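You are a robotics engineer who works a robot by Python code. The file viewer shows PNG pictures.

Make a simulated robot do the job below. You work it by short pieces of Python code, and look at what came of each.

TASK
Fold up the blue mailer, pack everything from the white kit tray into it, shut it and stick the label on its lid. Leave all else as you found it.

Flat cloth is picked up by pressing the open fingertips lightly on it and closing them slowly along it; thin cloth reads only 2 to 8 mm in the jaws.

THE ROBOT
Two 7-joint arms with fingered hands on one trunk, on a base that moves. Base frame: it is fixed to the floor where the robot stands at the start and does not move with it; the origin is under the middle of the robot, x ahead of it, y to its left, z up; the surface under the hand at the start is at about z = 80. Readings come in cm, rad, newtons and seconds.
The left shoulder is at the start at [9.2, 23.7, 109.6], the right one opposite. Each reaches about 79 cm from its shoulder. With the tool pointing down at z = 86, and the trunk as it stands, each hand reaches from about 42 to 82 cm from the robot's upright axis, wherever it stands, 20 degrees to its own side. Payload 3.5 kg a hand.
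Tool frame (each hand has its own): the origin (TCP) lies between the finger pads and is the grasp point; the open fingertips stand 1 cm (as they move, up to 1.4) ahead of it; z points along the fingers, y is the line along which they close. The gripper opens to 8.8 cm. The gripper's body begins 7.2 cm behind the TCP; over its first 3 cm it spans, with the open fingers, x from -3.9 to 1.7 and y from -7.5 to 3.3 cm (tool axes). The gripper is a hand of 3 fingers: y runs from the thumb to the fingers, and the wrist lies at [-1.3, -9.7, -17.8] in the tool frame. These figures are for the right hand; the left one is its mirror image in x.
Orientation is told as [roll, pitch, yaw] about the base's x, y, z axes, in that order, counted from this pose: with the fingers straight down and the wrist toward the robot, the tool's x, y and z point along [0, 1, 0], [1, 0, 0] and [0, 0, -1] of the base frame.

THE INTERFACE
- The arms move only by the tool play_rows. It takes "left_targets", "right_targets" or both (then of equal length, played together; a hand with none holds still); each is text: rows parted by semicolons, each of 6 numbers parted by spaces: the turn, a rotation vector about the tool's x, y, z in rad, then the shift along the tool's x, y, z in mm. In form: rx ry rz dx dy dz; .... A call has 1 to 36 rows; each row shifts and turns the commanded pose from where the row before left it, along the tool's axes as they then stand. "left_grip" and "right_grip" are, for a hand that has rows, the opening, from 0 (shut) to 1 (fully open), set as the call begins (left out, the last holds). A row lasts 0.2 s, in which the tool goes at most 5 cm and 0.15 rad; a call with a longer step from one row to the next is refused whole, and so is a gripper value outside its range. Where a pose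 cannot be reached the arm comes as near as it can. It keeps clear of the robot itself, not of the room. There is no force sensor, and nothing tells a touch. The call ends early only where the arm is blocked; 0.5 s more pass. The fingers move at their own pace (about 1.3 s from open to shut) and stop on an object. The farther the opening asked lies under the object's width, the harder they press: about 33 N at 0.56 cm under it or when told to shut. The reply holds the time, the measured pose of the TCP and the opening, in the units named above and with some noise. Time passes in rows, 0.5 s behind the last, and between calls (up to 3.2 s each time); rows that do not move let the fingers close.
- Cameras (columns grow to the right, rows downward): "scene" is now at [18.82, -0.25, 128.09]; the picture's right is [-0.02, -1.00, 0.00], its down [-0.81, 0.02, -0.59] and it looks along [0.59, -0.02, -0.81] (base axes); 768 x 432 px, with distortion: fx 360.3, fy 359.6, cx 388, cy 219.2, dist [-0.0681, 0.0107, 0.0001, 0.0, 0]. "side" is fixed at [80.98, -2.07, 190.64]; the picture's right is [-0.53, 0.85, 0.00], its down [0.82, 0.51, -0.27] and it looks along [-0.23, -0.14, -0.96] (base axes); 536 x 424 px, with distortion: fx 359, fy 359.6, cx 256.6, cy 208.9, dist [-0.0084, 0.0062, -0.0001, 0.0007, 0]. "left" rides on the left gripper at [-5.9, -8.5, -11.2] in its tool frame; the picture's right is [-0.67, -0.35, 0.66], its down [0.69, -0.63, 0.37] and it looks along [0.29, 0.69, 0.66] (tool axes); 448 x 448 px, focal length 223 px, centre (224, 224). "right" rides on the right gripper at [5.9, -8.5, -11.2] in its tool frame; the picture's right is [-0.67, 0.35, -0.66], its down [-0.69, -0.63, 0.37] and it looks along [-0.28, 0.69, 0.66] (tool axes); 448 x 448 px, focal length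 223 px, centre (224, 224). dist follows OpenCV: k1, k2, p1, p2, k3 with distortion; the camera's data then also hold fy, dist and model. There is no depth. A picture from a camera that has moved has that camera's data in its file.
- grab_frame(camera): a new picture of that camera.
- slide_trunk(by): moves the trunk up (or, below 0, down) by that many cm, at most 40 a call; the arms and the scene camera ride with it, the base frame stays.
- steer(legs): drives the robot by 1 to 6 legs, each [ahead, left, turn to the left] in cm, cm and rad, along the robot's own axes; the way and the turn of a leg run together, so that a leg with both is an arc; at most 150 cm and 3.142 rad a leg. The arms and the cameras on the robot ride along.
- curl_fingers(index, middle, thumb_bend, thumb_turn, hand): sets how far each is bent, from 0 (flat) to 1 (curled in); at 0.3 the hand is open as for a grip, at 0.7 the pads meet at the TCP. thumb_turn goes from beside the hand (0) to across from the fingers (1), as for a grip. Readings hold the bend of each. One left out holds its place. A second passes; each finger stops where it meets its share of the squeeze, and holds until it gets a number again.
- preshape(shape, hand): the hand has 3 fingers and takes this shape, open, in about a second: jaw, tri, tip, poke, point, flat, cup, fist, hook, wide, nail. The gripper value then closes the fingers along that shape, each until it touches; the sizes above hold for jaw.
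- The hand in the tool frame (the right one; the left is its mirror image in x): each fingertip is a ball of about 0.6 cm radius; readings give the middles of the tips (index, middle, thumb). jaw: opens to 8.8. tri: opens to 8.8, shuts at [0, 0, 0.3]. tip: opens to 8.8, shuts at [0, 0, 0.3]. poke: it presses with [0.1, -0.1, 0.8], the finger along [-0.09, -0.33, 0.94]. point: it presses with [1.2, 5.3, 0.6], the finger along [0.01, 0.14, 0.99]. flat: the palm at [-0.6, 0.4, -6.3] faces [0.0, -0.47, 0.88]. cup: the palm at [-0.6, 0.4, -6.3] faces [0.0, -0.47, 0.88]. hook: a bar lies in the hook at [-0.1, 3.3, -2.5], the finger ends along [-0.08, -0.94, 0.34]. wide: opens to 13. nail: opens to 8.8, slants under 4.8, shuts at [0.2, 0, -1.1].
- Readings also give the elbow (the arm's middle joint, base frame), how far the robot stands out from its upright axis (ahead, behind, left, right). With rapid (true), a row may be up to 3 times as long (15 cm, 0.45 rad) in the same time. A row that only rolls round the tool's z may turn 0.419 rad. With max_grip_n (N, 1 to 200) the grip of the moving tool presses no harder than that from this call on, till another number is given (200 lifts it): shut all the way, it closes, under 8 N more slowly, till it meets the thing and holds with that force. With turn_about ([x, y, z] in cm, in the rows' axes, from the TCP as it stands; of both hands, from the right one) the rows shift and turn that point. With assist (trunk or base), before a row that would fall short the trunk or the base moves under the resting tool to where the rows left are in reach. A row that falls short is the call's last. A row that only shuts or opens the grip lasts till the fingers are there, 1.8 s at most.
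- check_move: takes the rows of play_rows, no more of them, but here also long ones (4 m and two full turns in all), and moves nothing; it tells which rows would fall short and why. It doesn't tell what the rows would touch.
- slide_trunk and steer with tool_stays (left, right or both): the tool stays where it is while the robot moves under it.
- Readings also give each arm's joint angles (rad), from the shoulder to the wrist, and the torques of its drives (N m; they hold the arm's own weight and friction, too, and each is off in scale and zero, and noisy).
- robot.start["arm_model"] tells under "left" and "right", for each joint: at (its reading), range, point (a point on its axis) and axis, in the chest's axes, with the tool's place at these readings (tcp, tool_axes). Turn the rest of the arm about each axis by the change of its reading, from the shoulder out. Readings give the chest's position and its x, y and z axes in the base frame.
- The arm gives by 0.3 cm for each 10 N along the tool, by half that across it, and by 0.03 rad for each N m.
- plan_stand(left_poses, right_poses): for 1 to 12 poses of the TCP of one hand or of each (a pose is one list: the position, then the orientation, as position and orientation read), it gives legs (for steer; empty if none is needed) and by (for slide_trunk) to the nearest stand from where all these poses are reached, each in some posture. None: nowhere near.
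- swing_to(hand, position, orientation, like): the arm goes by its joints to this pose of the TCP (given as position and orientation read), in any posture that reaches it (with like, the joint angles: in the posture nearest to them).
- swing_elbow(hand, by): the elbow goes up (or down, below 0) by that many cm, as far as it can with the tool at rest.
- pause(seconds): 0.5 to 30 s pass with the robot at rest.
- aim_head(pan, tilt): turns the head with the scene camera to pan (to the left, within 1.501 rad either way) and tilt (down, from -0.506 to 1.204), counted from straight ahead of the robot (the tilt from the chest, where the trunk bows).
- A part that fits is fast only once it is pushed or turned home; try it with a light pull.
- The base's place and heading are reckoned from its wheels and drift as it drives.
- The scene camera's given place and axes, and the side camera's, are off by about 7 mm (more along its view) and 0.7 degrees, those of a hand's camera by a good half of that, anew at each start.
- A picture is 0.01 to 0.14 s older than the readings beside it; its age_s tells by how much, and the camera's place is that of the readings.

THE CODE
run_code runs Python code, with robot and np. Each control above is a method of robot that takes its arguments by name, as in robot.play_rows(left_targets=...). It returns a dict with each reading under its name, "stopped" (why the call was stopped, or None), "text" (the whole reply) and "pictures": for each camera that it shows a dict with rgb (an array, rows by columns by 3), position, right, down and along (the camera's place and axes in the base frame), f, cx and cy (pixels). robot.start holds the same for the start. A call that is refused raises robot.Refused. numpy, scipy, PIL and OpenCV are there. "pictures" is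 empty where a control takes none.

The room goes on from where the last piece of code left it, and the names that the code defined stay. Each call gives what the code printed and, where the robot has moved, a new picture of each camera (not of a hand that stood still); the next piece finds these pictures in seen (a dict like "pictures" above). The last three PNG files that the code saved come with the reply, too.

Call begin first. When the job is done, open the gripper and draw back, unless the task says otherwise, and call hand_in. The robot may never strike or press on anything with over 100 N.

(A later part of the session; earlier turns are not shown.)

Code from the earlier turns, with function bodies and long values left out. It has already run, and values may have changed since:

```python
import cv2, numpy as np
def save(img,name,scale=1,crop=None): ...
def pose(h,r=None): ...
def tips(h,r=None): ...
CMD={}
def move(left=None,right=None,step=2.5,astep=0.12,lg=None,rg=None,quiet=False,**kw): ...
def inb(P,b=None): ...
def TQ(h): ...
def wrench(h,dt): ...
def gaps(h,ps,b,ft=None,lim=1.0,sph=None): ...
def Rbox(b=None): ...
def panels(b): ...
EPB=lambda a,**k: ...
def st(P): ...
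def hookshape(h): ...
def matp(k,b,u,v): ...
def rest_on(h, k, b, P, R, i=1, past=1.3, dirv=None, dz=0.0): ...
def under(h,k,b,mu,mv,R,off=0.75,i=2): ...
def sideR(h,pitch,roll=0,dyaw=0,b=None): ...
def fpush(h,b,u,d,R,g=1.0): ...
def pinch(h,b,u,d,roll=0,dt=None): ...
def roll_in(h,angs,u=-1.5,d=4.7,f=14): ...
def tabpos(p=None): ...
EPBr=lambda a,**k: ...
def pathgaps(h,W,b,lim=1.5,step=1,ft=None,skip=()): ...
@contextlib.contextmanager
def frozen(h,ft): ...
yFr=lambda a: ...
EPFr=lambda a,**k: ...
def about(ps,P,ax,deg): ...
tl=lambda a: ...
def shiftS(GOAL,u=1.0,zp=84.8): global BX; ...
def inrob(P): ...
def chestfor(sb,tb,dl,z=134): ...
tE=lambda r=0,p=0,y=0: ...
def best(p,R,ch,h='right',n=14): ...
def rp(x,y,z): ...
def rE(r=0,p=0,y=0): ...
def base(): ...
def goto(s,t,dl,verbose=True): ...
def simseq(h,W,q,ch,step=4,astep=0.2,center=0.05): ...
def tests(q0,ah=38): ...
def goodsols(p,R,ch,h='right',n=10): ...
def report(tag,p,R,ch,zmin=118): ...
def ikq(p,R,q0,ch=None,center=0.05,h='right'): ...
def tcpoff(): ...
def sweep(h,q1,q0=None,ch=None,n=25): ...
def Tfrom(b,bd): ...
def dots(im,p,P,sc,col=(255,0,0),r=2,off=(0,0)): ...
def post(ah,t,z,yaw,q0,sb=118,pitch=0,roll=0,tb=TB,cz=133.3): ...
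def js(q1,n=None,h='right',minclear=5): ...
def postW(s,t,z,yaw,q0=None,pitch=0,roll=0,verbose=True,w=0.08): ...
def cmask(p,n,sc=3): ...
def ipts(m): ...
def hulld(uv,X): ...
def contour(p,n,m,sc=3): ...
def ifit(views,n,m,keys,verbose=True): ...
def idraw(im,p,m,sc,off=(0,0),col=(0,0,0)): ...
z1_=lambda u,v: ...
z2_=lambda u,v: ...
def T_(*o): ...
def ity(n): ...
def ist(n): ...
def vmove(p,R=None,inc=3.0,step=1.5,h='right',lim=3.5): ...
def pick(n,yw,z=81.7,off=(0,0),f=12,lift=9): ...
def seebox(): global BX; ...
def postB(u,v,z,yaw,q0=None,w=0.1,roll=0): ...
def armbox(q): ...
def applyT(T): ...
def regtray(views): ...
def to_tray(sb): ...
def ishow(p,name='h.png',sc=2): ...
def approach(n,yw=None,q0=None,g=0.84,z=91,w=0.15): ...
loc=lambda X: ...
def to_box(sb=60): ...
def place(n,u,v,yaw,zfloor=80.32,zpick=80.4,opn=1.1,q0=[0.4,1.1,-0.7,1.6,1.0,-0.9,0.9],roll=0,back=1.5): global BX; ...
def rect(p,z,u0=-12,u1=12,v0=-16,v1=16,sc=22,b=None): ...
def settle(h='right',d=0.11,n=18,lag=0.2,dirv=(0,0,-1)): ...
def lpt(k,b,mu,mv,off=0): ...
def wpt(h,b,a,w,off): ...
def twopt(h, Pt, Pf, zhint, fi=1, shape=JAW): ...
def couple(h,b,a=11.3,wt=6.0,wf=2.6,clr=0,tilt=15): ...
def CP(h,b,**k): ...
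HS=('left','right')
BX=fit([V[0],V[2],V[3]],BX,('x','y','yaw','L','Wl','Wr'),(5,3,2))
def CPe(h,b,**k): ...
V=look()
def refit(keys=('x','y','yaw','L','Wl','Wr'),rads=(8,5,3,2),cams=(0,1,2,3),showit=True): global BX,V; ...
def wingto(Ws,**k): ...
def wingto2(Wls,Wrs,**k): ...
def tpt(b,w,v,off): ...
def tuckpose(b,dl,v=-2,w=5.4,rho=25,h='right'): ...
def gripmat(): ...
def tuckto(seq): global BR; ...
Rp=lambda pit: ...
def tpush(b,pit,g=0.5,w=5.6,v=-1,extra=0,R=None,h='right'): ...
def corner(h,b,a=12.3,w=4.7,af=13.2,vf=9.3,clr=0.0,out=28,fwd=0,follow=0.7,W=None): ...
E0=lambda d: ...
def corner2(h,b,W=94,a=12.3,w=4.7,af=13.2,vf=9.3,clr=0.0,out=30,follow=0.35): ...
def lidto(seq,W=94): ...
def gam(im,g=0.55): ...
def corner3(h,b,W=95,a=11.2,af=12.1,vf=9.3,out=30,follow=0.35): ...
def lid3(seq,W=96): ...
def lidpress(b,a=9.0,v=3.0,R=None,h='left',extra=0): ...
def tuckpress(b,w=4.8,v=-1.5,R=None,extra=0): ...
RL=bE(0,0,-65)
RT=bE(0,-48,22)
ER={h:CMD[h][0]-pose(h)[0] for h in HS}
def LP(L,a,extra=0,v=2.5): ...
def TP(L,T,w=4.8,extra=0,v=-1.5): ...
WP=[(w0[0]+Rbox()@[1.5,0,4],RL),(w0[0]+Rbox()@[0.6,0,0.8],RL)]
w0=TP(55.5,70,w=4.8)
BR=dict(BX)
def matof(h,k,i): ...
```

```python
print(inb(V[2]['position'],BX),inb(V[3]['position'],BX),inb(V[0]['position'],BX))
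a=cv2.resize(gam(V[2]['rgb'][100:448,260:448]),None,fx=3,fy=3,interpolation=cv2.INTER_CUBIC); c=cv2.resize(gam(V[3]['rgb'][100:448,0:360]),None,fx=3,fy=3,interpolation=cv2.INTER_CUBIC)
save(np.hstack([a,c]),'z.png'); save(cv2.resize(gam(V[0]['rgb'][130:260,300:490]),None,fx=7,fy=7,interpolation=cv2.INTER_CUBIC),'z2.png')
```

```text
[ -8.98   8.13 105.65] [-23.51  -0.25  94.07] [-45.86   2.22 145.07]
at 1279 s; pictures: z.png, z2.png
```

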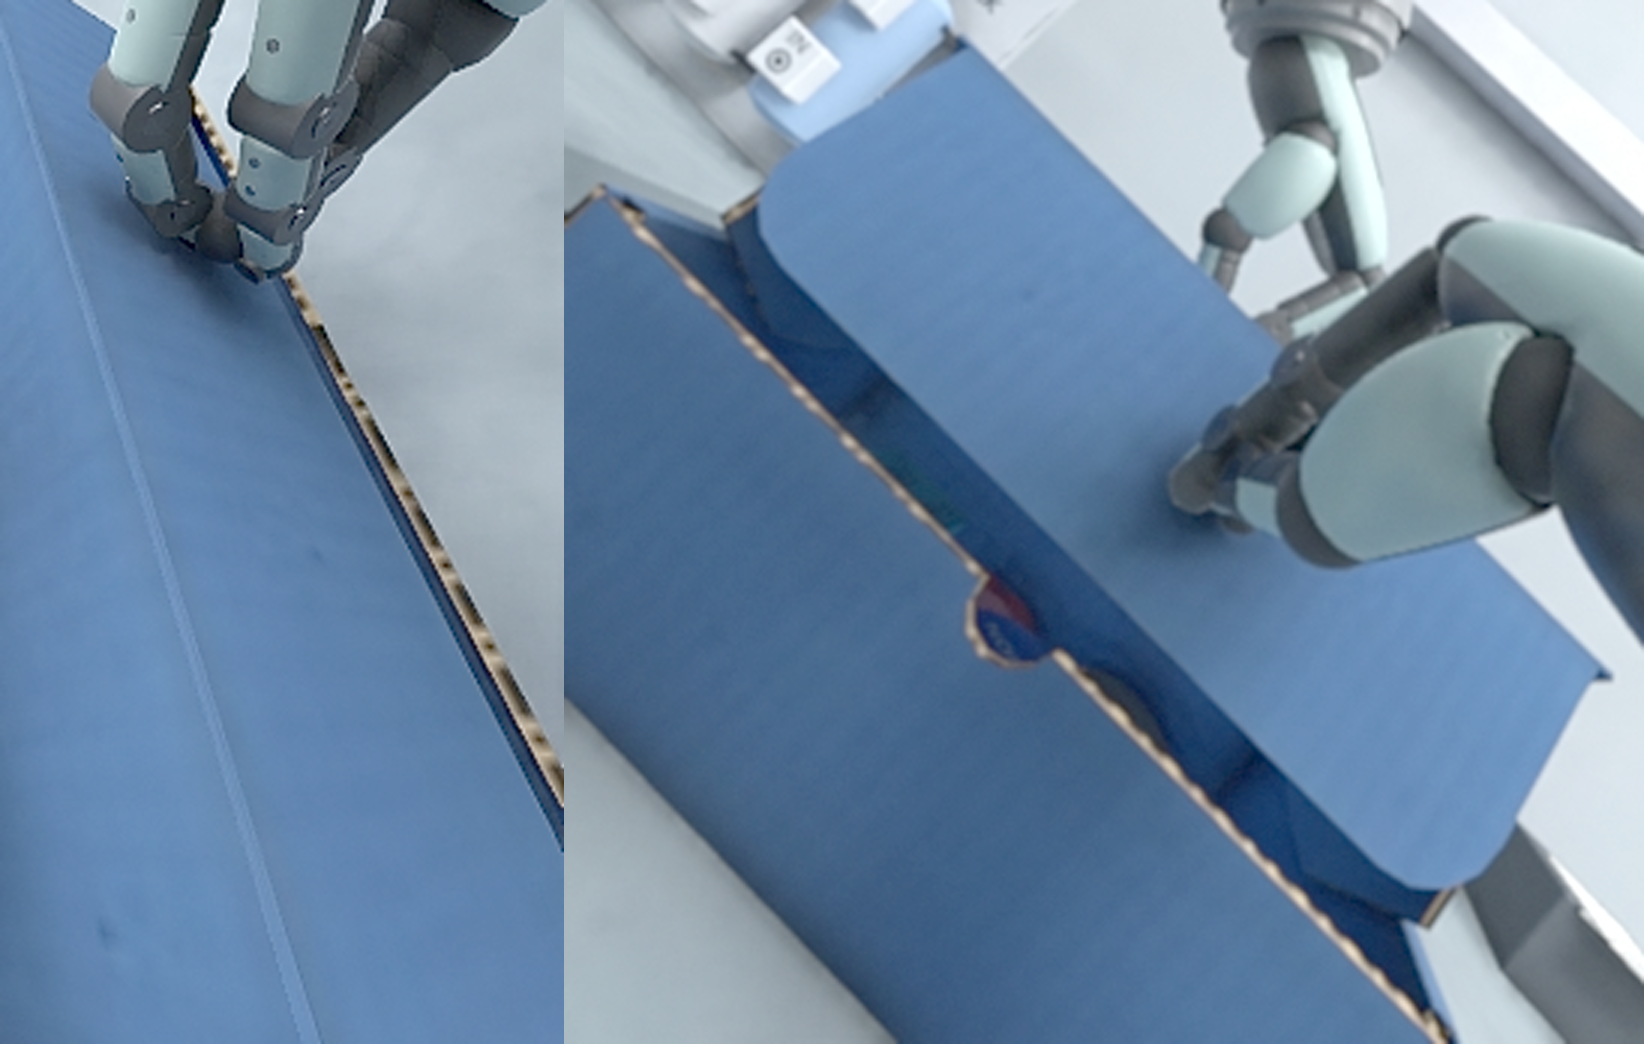

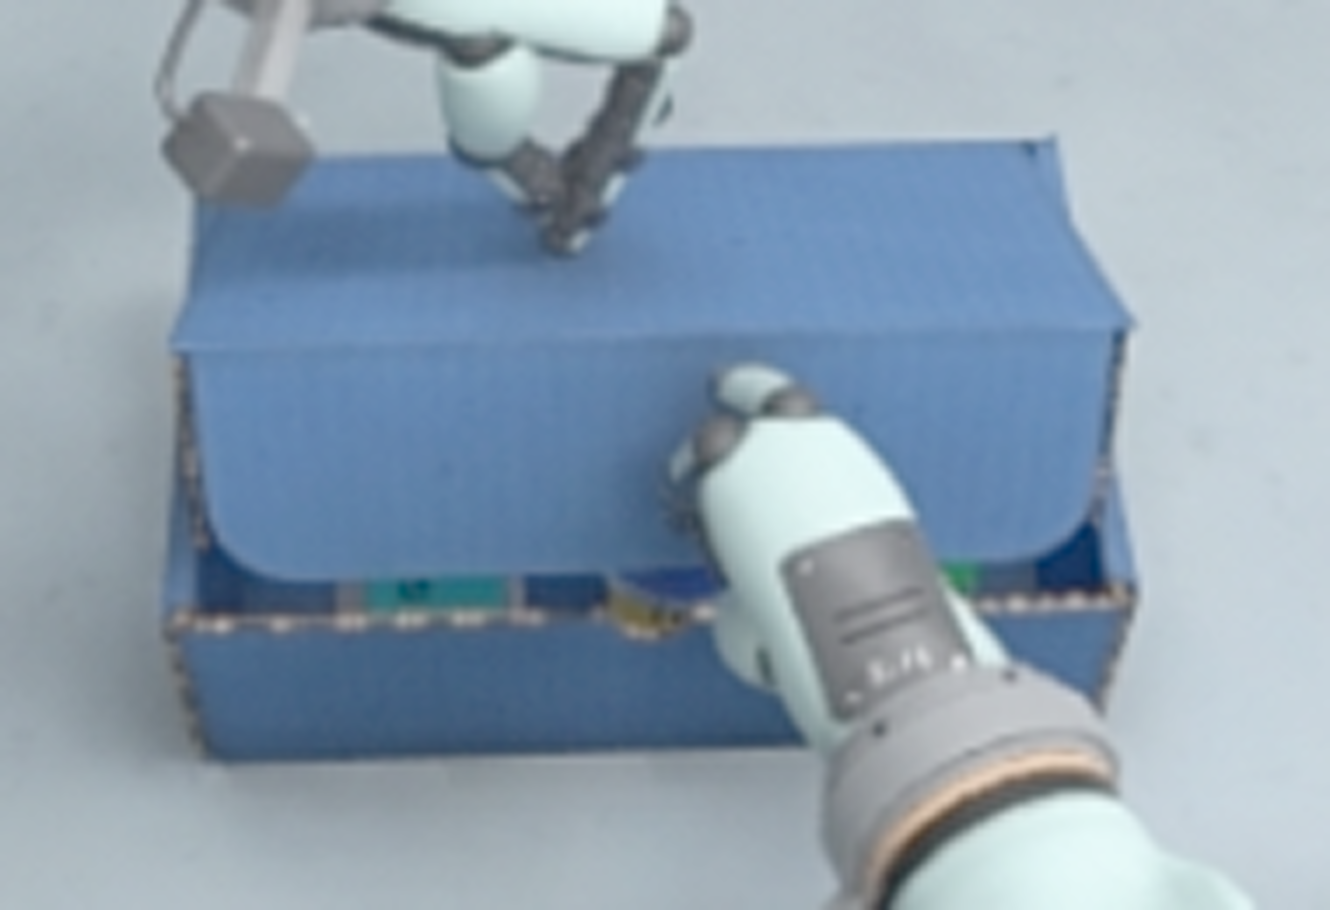

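```python
def lower(deg,push=0.0,pull=0.0):
    Hh=lpt('L',BX,16.25,0,0); ax=Rbox()@[0,-1,0]; WP={}
    for h,ex in (('left',-pull),('right',push)):
        t=tips(h).mean(0); WP[h]=[CMD[h][0]+(about((t,np.eye(3)),Hh,ax,deg)[0]-t)+Rbox()@[ex,0,0]]
    move(**WP,step=0.3,quiet=True); BX['L']+=deg
def zoom():
    a=cv2.resize(gam(V[2]['rgb'][100:448,220:448]),None,fx=3,fy=3,interpolation=cv2.INTER_CUBIC); c=cv2.resize(gam(V[3]['rgb'][100:448,0:360]),None,fx=3,fy=3,interpolation=cv2.INTER_CUBIC)
    save(np.hstack([a,c]),'z.png')
lower(4,0.2,0.1); refit(('x','y','yaw','L','T'),(6,4,2),showit=False); zoom()
```

```text
{'x': 51.44, 'y': 18.76, 'yaw': -4.89, 'F': 88.13, 'z': 80.3, 'B': 90.07, 'Sl': 90.0, 'Sr': 90.0, 'L': 62.89, 'EFl': 90.0, 'EFr': 90.0, 'EBl': 90.0, 'EBr': 90.0, 'T': 98.77, 'Wl': 88.0, 'Wr': 88.0, 'Il': 180.0, 'Ir': 180.0} n [177, 241, 48, 49] med 0.68
at 1280 s; pictures: scene, right, left, side, z.png
```

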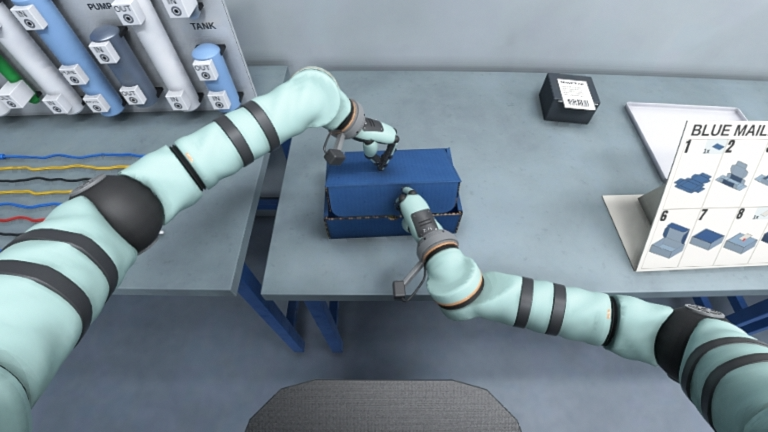

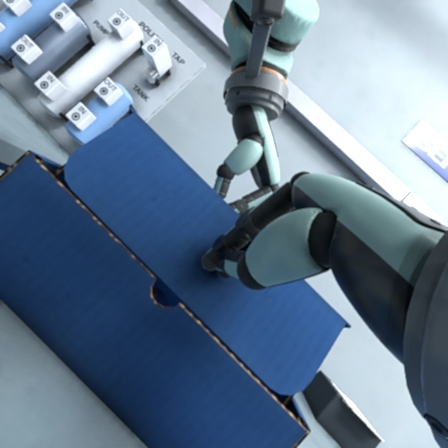

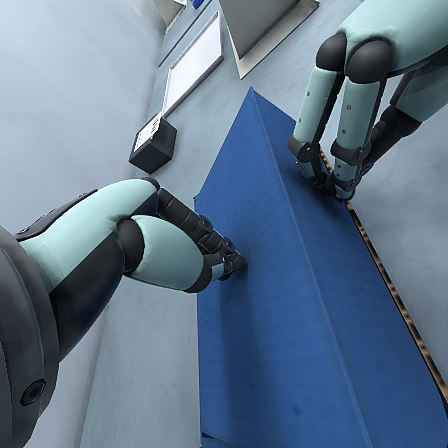

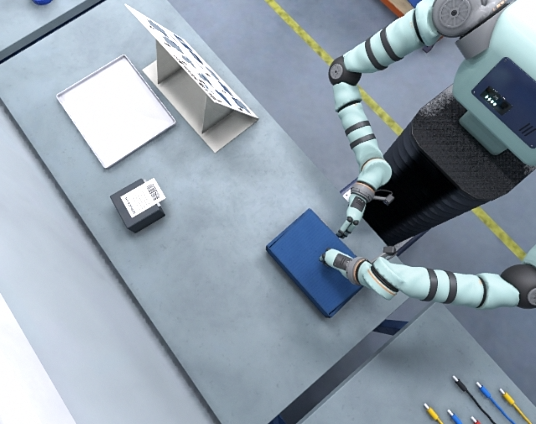

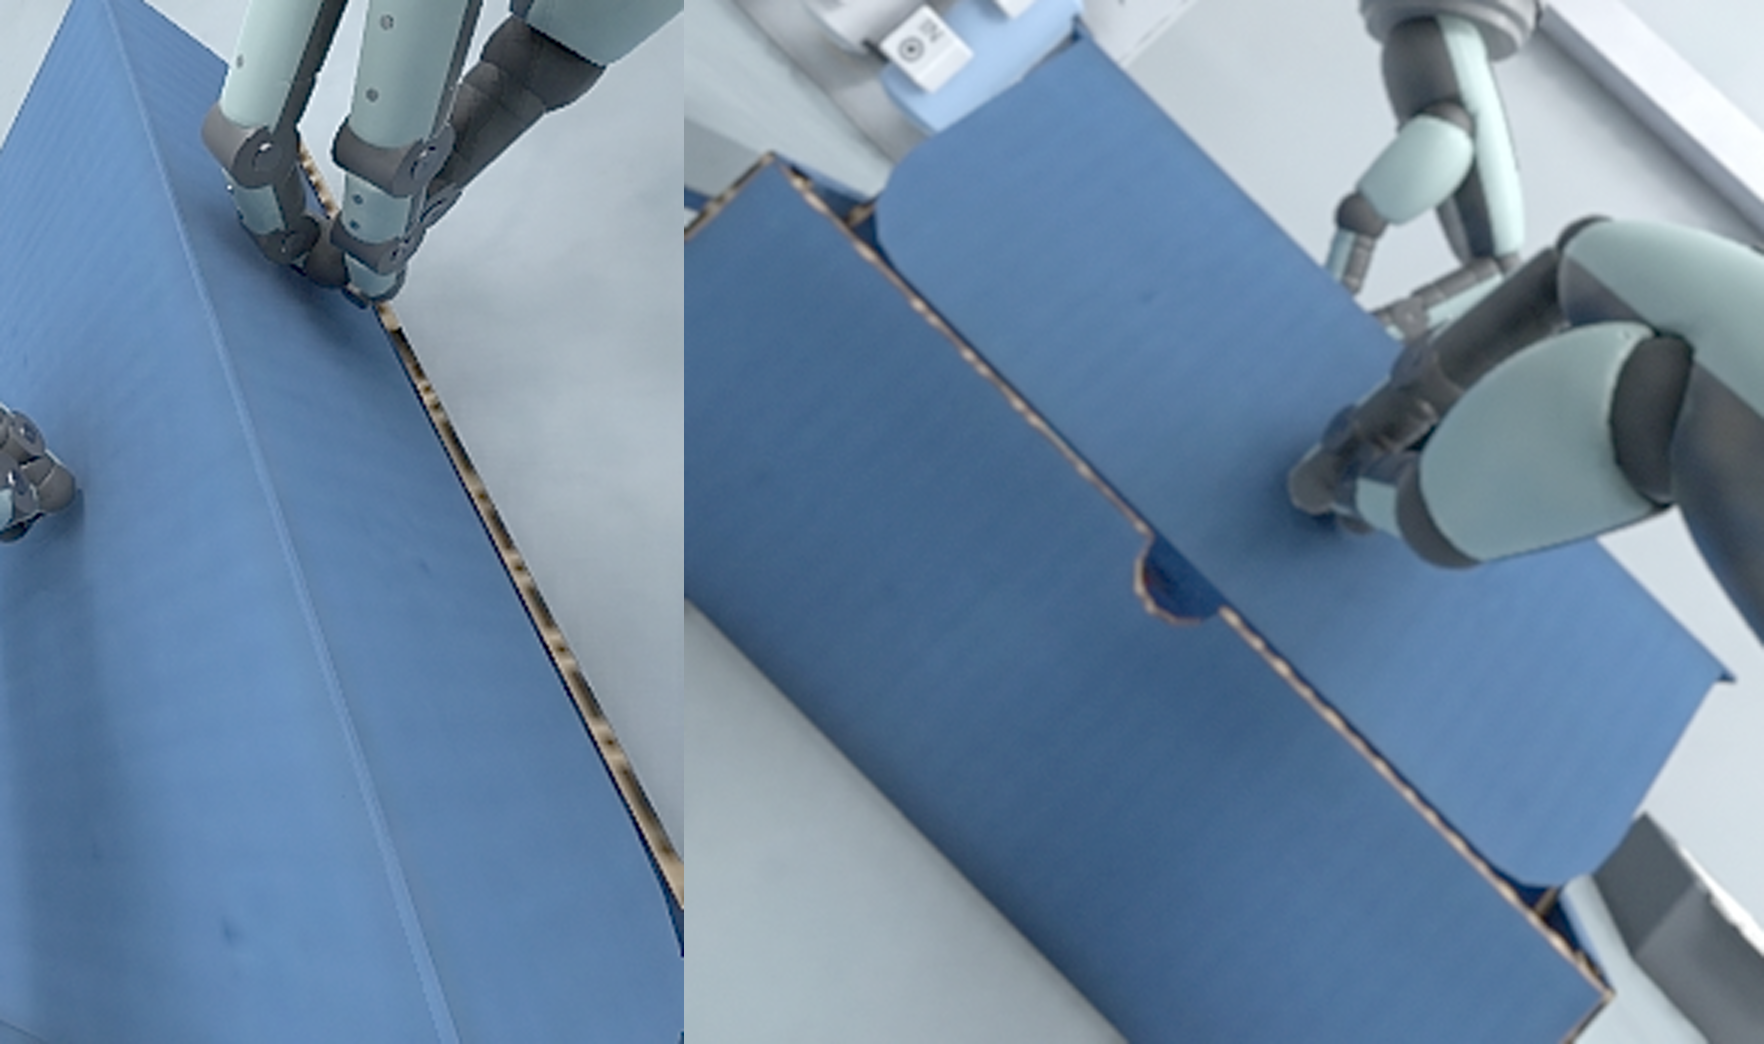

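```python
lower(0.7,0.25,0.1); lower(4.5,0.15,0.0); refit(('x','y','yaw','L','T'),(6,4,2),showit=False); zoom()
```

```text
{'x': 51.66, 'y': 18.73, 'yaw': -3.3, 'F': 88.13, 'z': 80.3, 'B': 90.07, 'Sl': 90.0, 'Sr': 90.0, 'L': 66.09, 'EFl': 90.0, 'EFr': 90.0, 'EBl': 90.0, 'EBr': 90.0, 'T': 94.13, 'Wl': 88.0, 'Wr': 88.0, 'Il': 180.0, 'Ir': 180.0} n [173, 243, 94, 27] med 0.56
at 1282 s; pictures: scene, right, side, z.png
```

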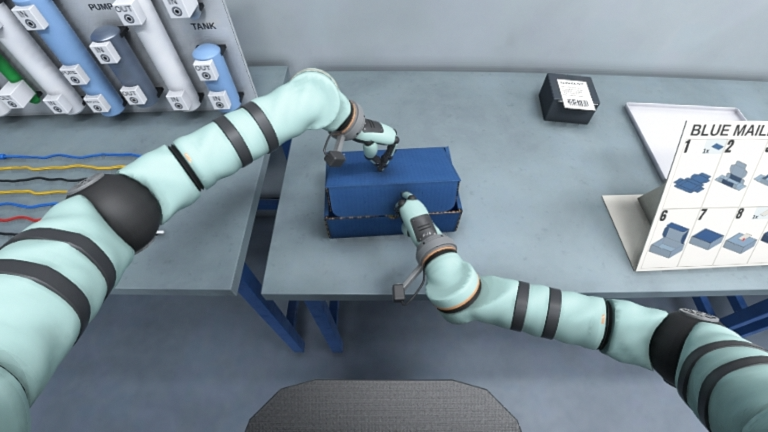

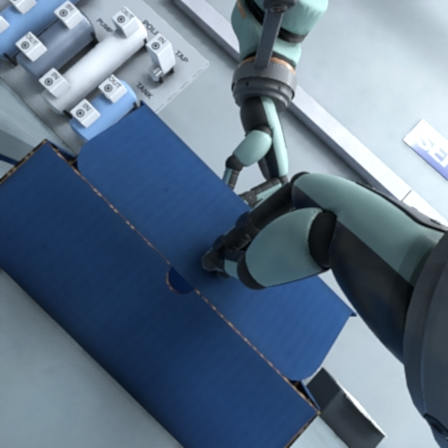

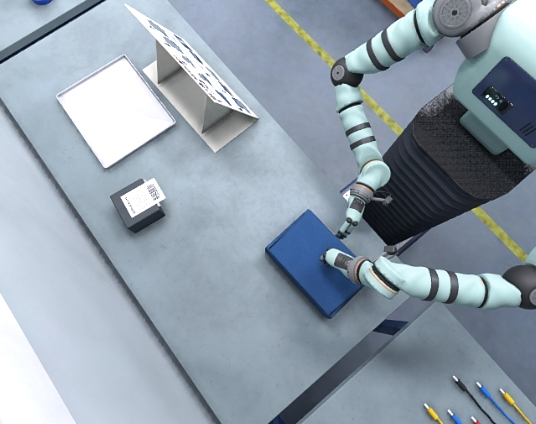

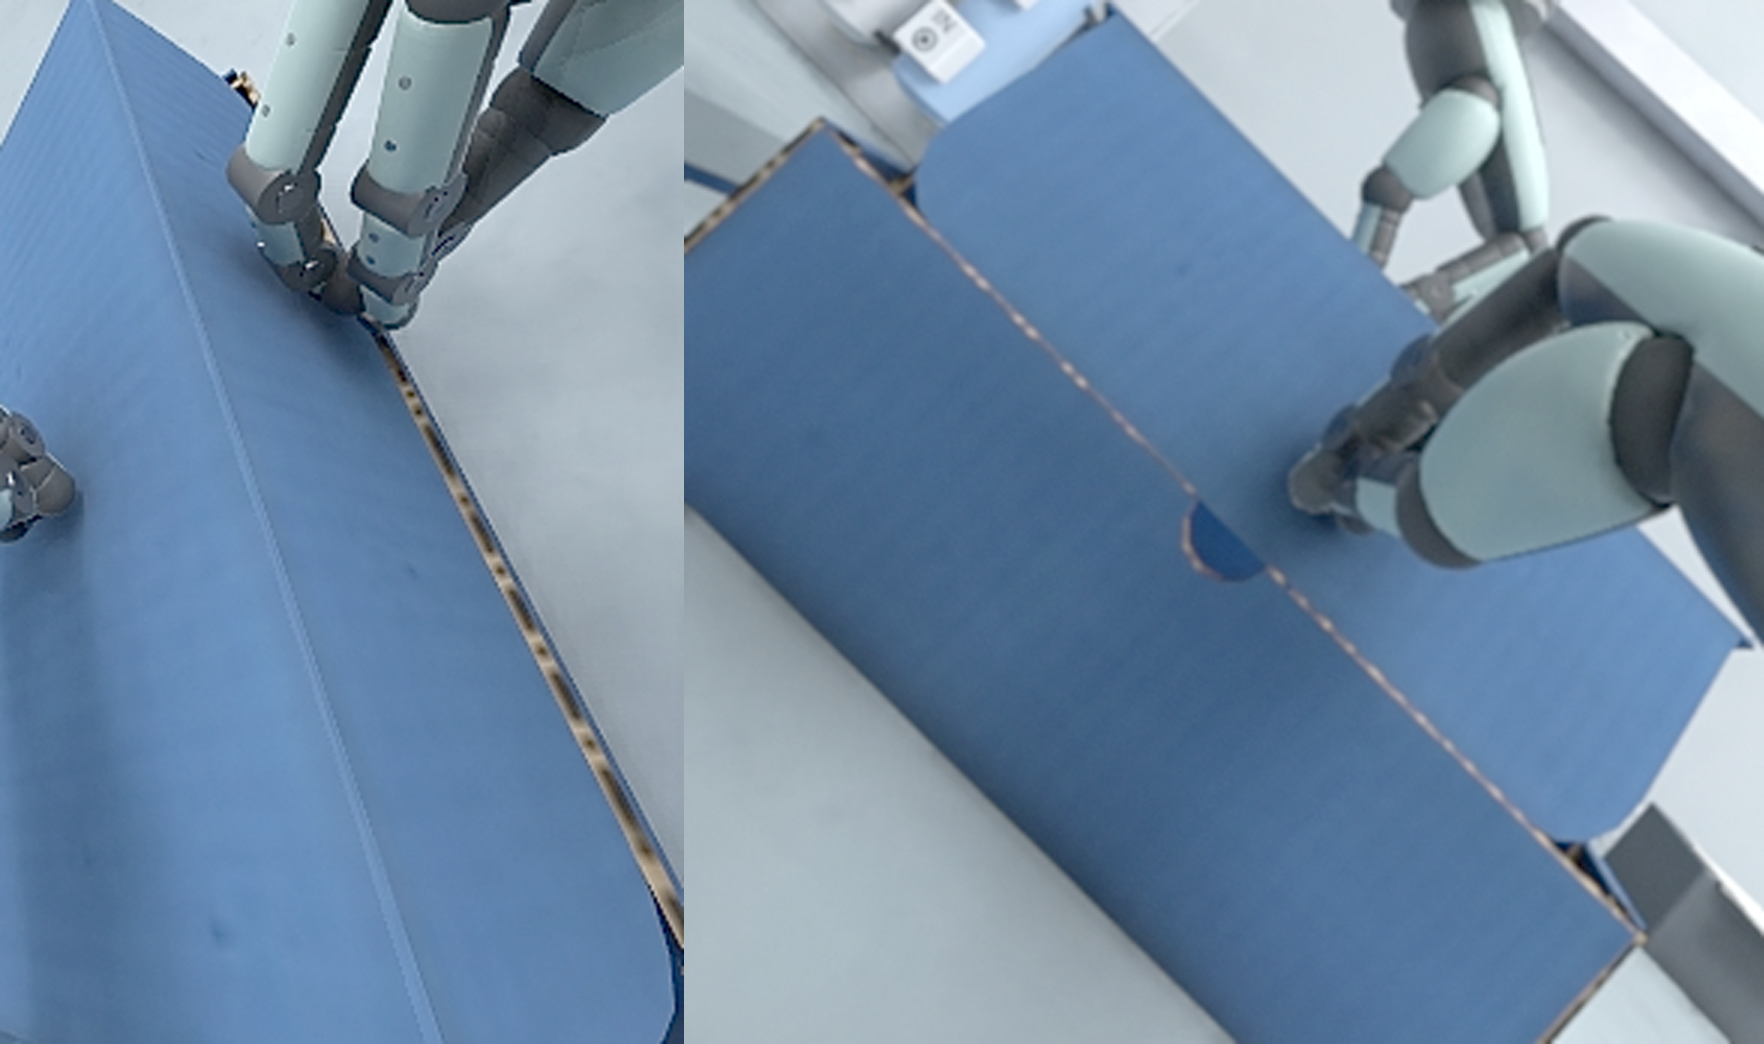

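```python
for h in HS: print(h,'err',Rbox().T@(pose(h)[0]-CMD[h][0]+ER[h]),inb(tips(h),BX))
t0=TQ('right')
move(right=[CMD['right'][0]+Rbox()@[0.45,0,0.15]],step=0.15,quiet=True); print(Rbox().T@wrench('right',TQ('right')-t0))
refit(('x','y','yaw','L','T'),(6,4,2),showit=False); zoom()
```

```text
left err [ 0.43 -0.16  0.91] [[-2.13  2.58 93.55]
 [-0.59  2.69 93.35]
 [-1.19  2.32 93.69]]
right err [-0.29  0.1   0.3 ] [[-9.4   0.07 89.97]
 [-8.79 -1.27 90.21]
 [-8.96 -0.53 90.47]]
[-11.05  -2.35  -0.75]
{'x': 51.7, 'y': 18.76, 'yaw': -3.52, 'F': 88.13, 'z': 80.3, 'B': 90.07, 'Sl': 90.0, 'Sr': 90.0, 'L': 65.27, 'EFl': 90.0, 'EFr': 90.0, 'EBl': 90.0, 'EBr': 90.0, 'T': 95.2, 'Wl': 88.0, 'Wr': 88.0, 'Il': 180.0, 'Ir': 180.0} n [174, 235, 107, 41] med 0.53
at 1283 s; pictures: scene, side, z.png
```

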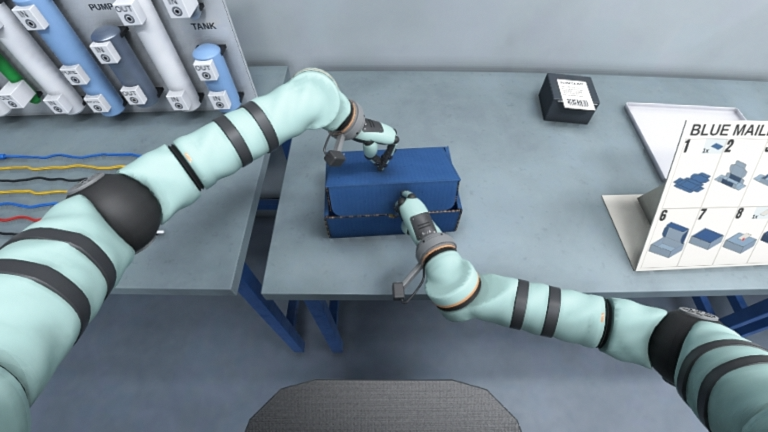

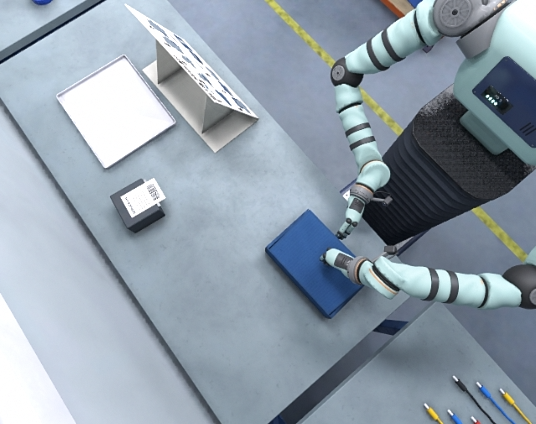

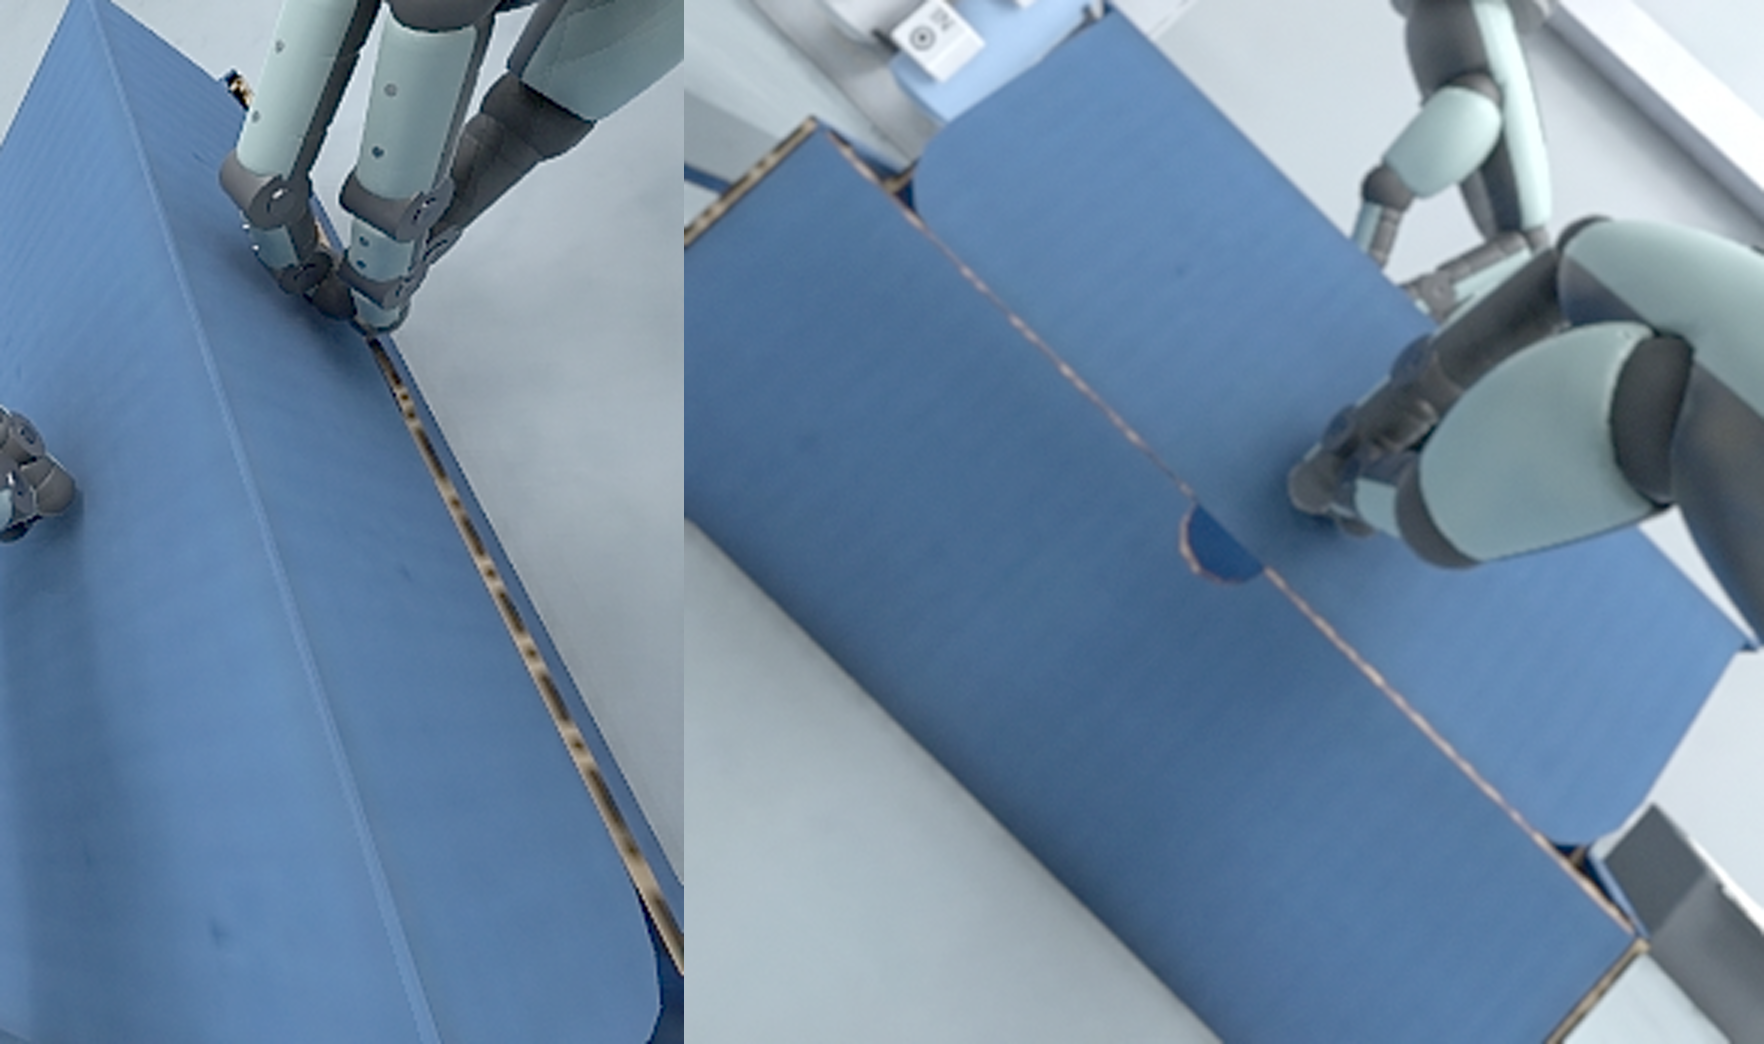

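```python
t0=TQ('left')
move(left=[CMD['left'][0]+Rbox()@[0.2,0,0.52]],step=0.15,quiet=True); print('dF left',Rbox().T@wrench('left',TQ('left')-t0))
for h in HS: print(h,'err',Rbox().T@(pose(h)[0]-CMD[h][0]+ER[h]))
refit(('x','y','yaw','L','T','F'),(6,4,2),showit=False); zoom()
```

```text
dF left [-7.62  0.69 -9.01]
left err [ 0.11 -0.15  0.59]
right err [-0.5   0.04  0.24]
{'x': 51.59, 'y': 18.76, 'yaw': -3.3, 'F': 90.76, 'z': 80.3, 'B': 90.07, 'Sl': 90.0, 'Sr': 90.0, 'L': 65.34, 'EFl': 90.0, 'EFr': 90.0, 'EBl': 90.0, 'EBr': 90.0, 'T': 97.62, 'Wl': 88.0, 'Wr': 88.0, 'Il': 180.0, 'Ir': 180.0} n [175, 242, 106, 59] med 0.63
at 1284 s; pictures: scene, side, z.png
```

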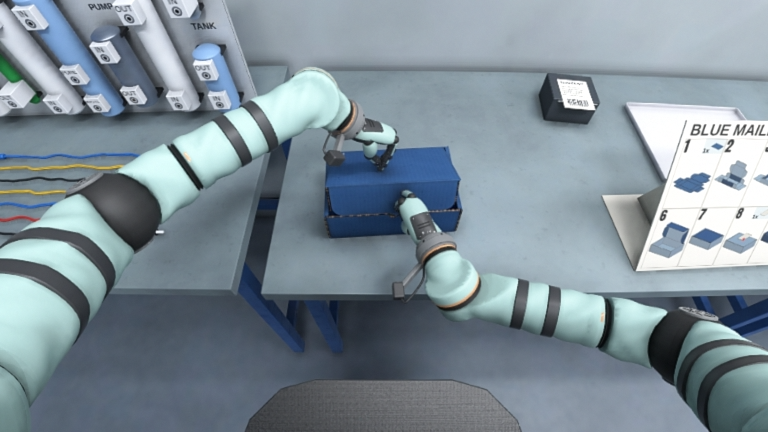

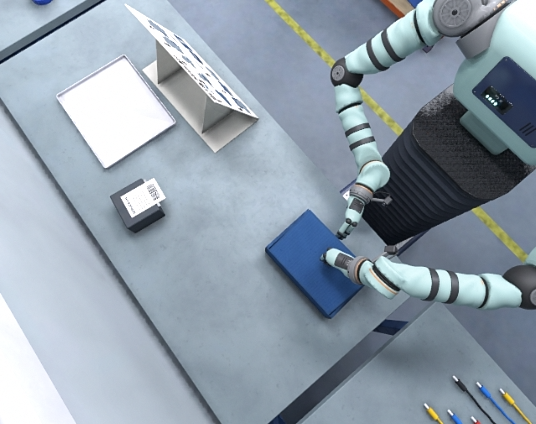

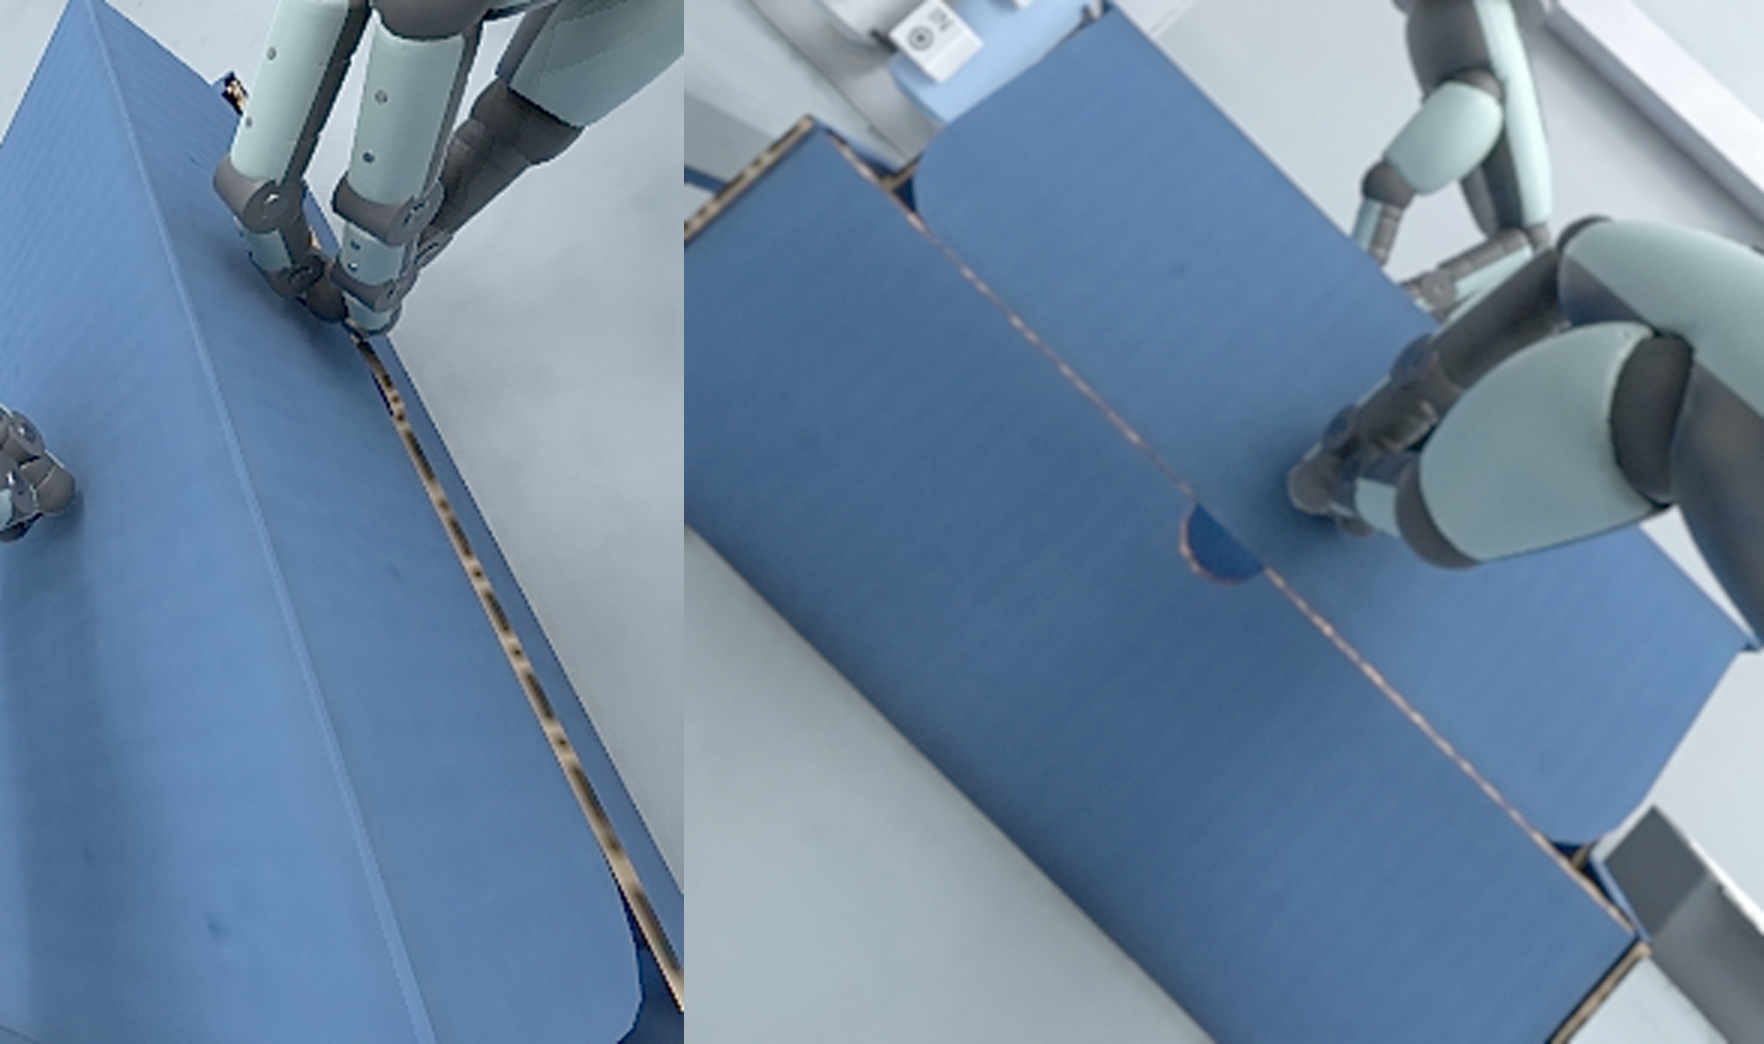

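```python
t0=TQ('left')
move(left=[CMD['left'][0]+Rbox()@[0.0,0,0.38]],step=0.1,quiet=True); print('dF left',Rbox().T@wrench('left',TQ('left')-t0))
for h in HS: print(h,'err',Rbox().T@(pose(h)[0]-CMD[h][0]+ER[h]))
refit(('x','y','yaw','L','T','F'),(6,4,2),showit=False); zoom()
```

```text
dF left [-9.98  1.76 -6.19]
left err [ 0.04 -0.14  0.22]
right err [-0.1  -0.05  0.08]
{'x': 52.24, 'y': 18.91, 'yaw': -1.42, 'F': 91.24, 'z': 80.3, 'B': 90.07, 'Sl': 90.0, 'Sr': 90.0, 'L': 65.25, 'EFl': 90.0, 'EFr': 90.0, 'EBl': 90.0, 'EBr': 90.0, 'T': 98.1, 'Wl': 88.0, 'Wr': 88.0, 'Il': 180.0, 'Ir': 180.0} n [171, 238, 101, 84] med 0.67
at 1285 s; pictures: scene, right, side, z.png
```

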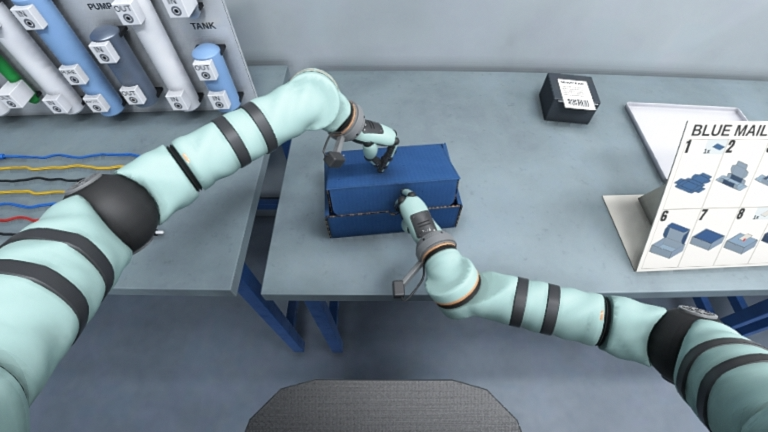

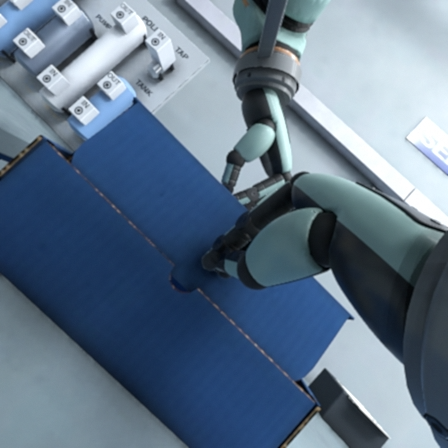

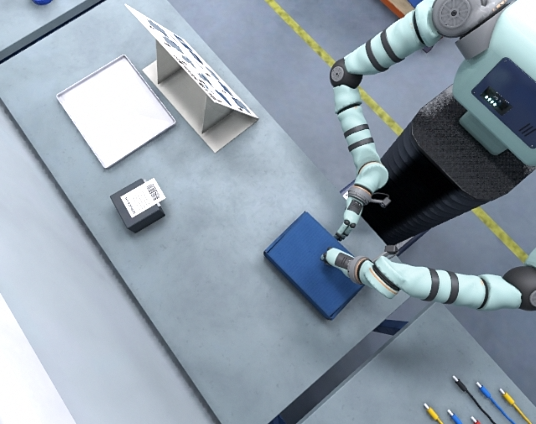

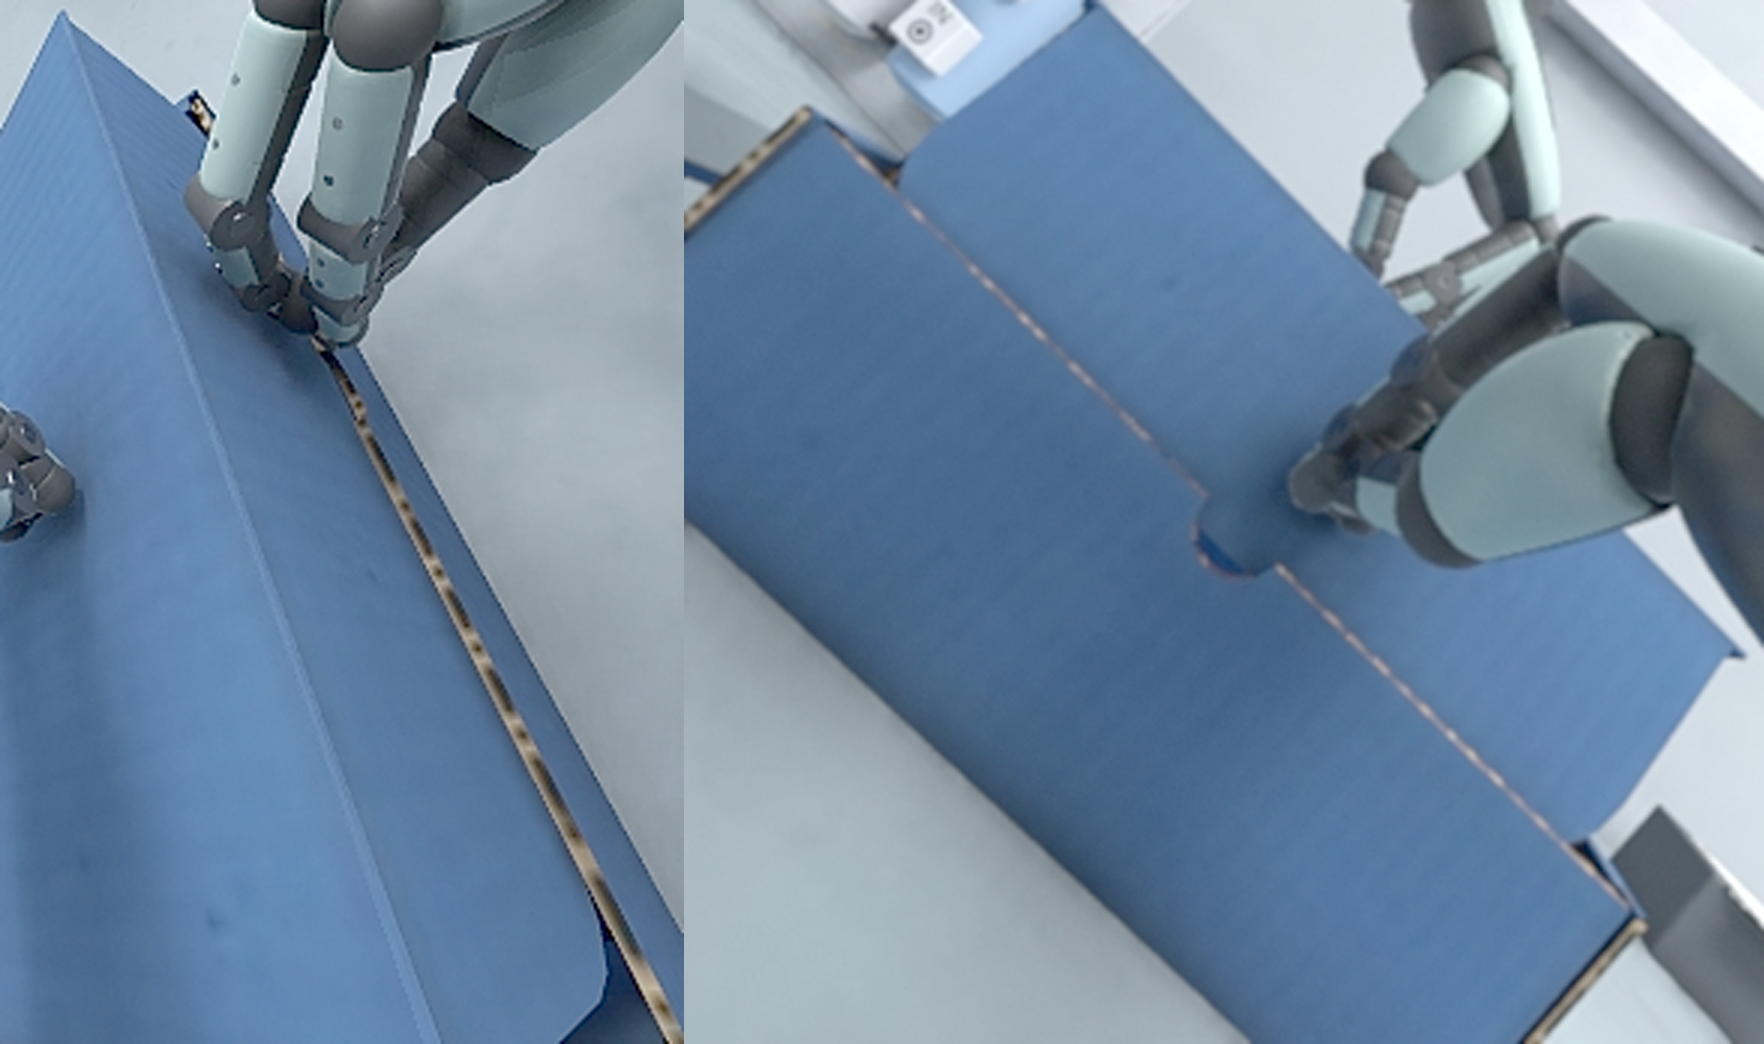

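```python
def lowerL(deg,step=0.35,da=0.0):
    Hh=lpt('L',BX,16.25,0,0); ax=Rbox()@[0,-1,0]; t=tips('left').mean(0); n=int(np.ceil(abs(deg)/5)); WP=[]
    for i in range(1,n+1):
        x=about((t,np.eye(3)),Hh,ax,deg*i/n)[0]; r=(x-Hh); r-=ax*(r@ax); x=x+r/np.linalg.norm(r)*da*i/n; WP.append(CMD['left'][0]+x-t)
    move(left=WP,step=step,quiet=True); BX['L']+=deg
BX['L']=68; lowerL(2)
move(right=[CMD['right'][0]+Rbox()@[-1.2,0,0.3]],step=0.3,quiet=True)
lowerL(9); print('left err',Rbox().T@(pose('left')[0]-CMD['left'][0]+ER['left']))
move(right=[CMD['right'][0]+Rbox()@[-2.5,-3,2]],step=1.2,quiet=True)
BX.update(T=95,F=88.5); refit(('x','y','yaw','L','F'),(8,6,4,2))
```

```text
left err [-0.02 -0.1   0.12]
{'x': 52.22, 'y': 18.9, 'yaw': -1.14, 'F': 91.43, 'z': 80.3, 'B': 90.07, 'Sl': 90.0, 'Sr': 90.0, 'L': 76.68, 'EFl': 90.0, 'EFr': 90.0, 'EBl': 90.0, 'EBr': 90.0, 'T': 95.0, 'Wl': 88.0, 'Wr': 88.0, 'Il': 180.0, 'Ir': 180.0} n [145, 204, 125, 94] med 0.68
at 1290 s; pictures: scene, right, left, side, o.png
```

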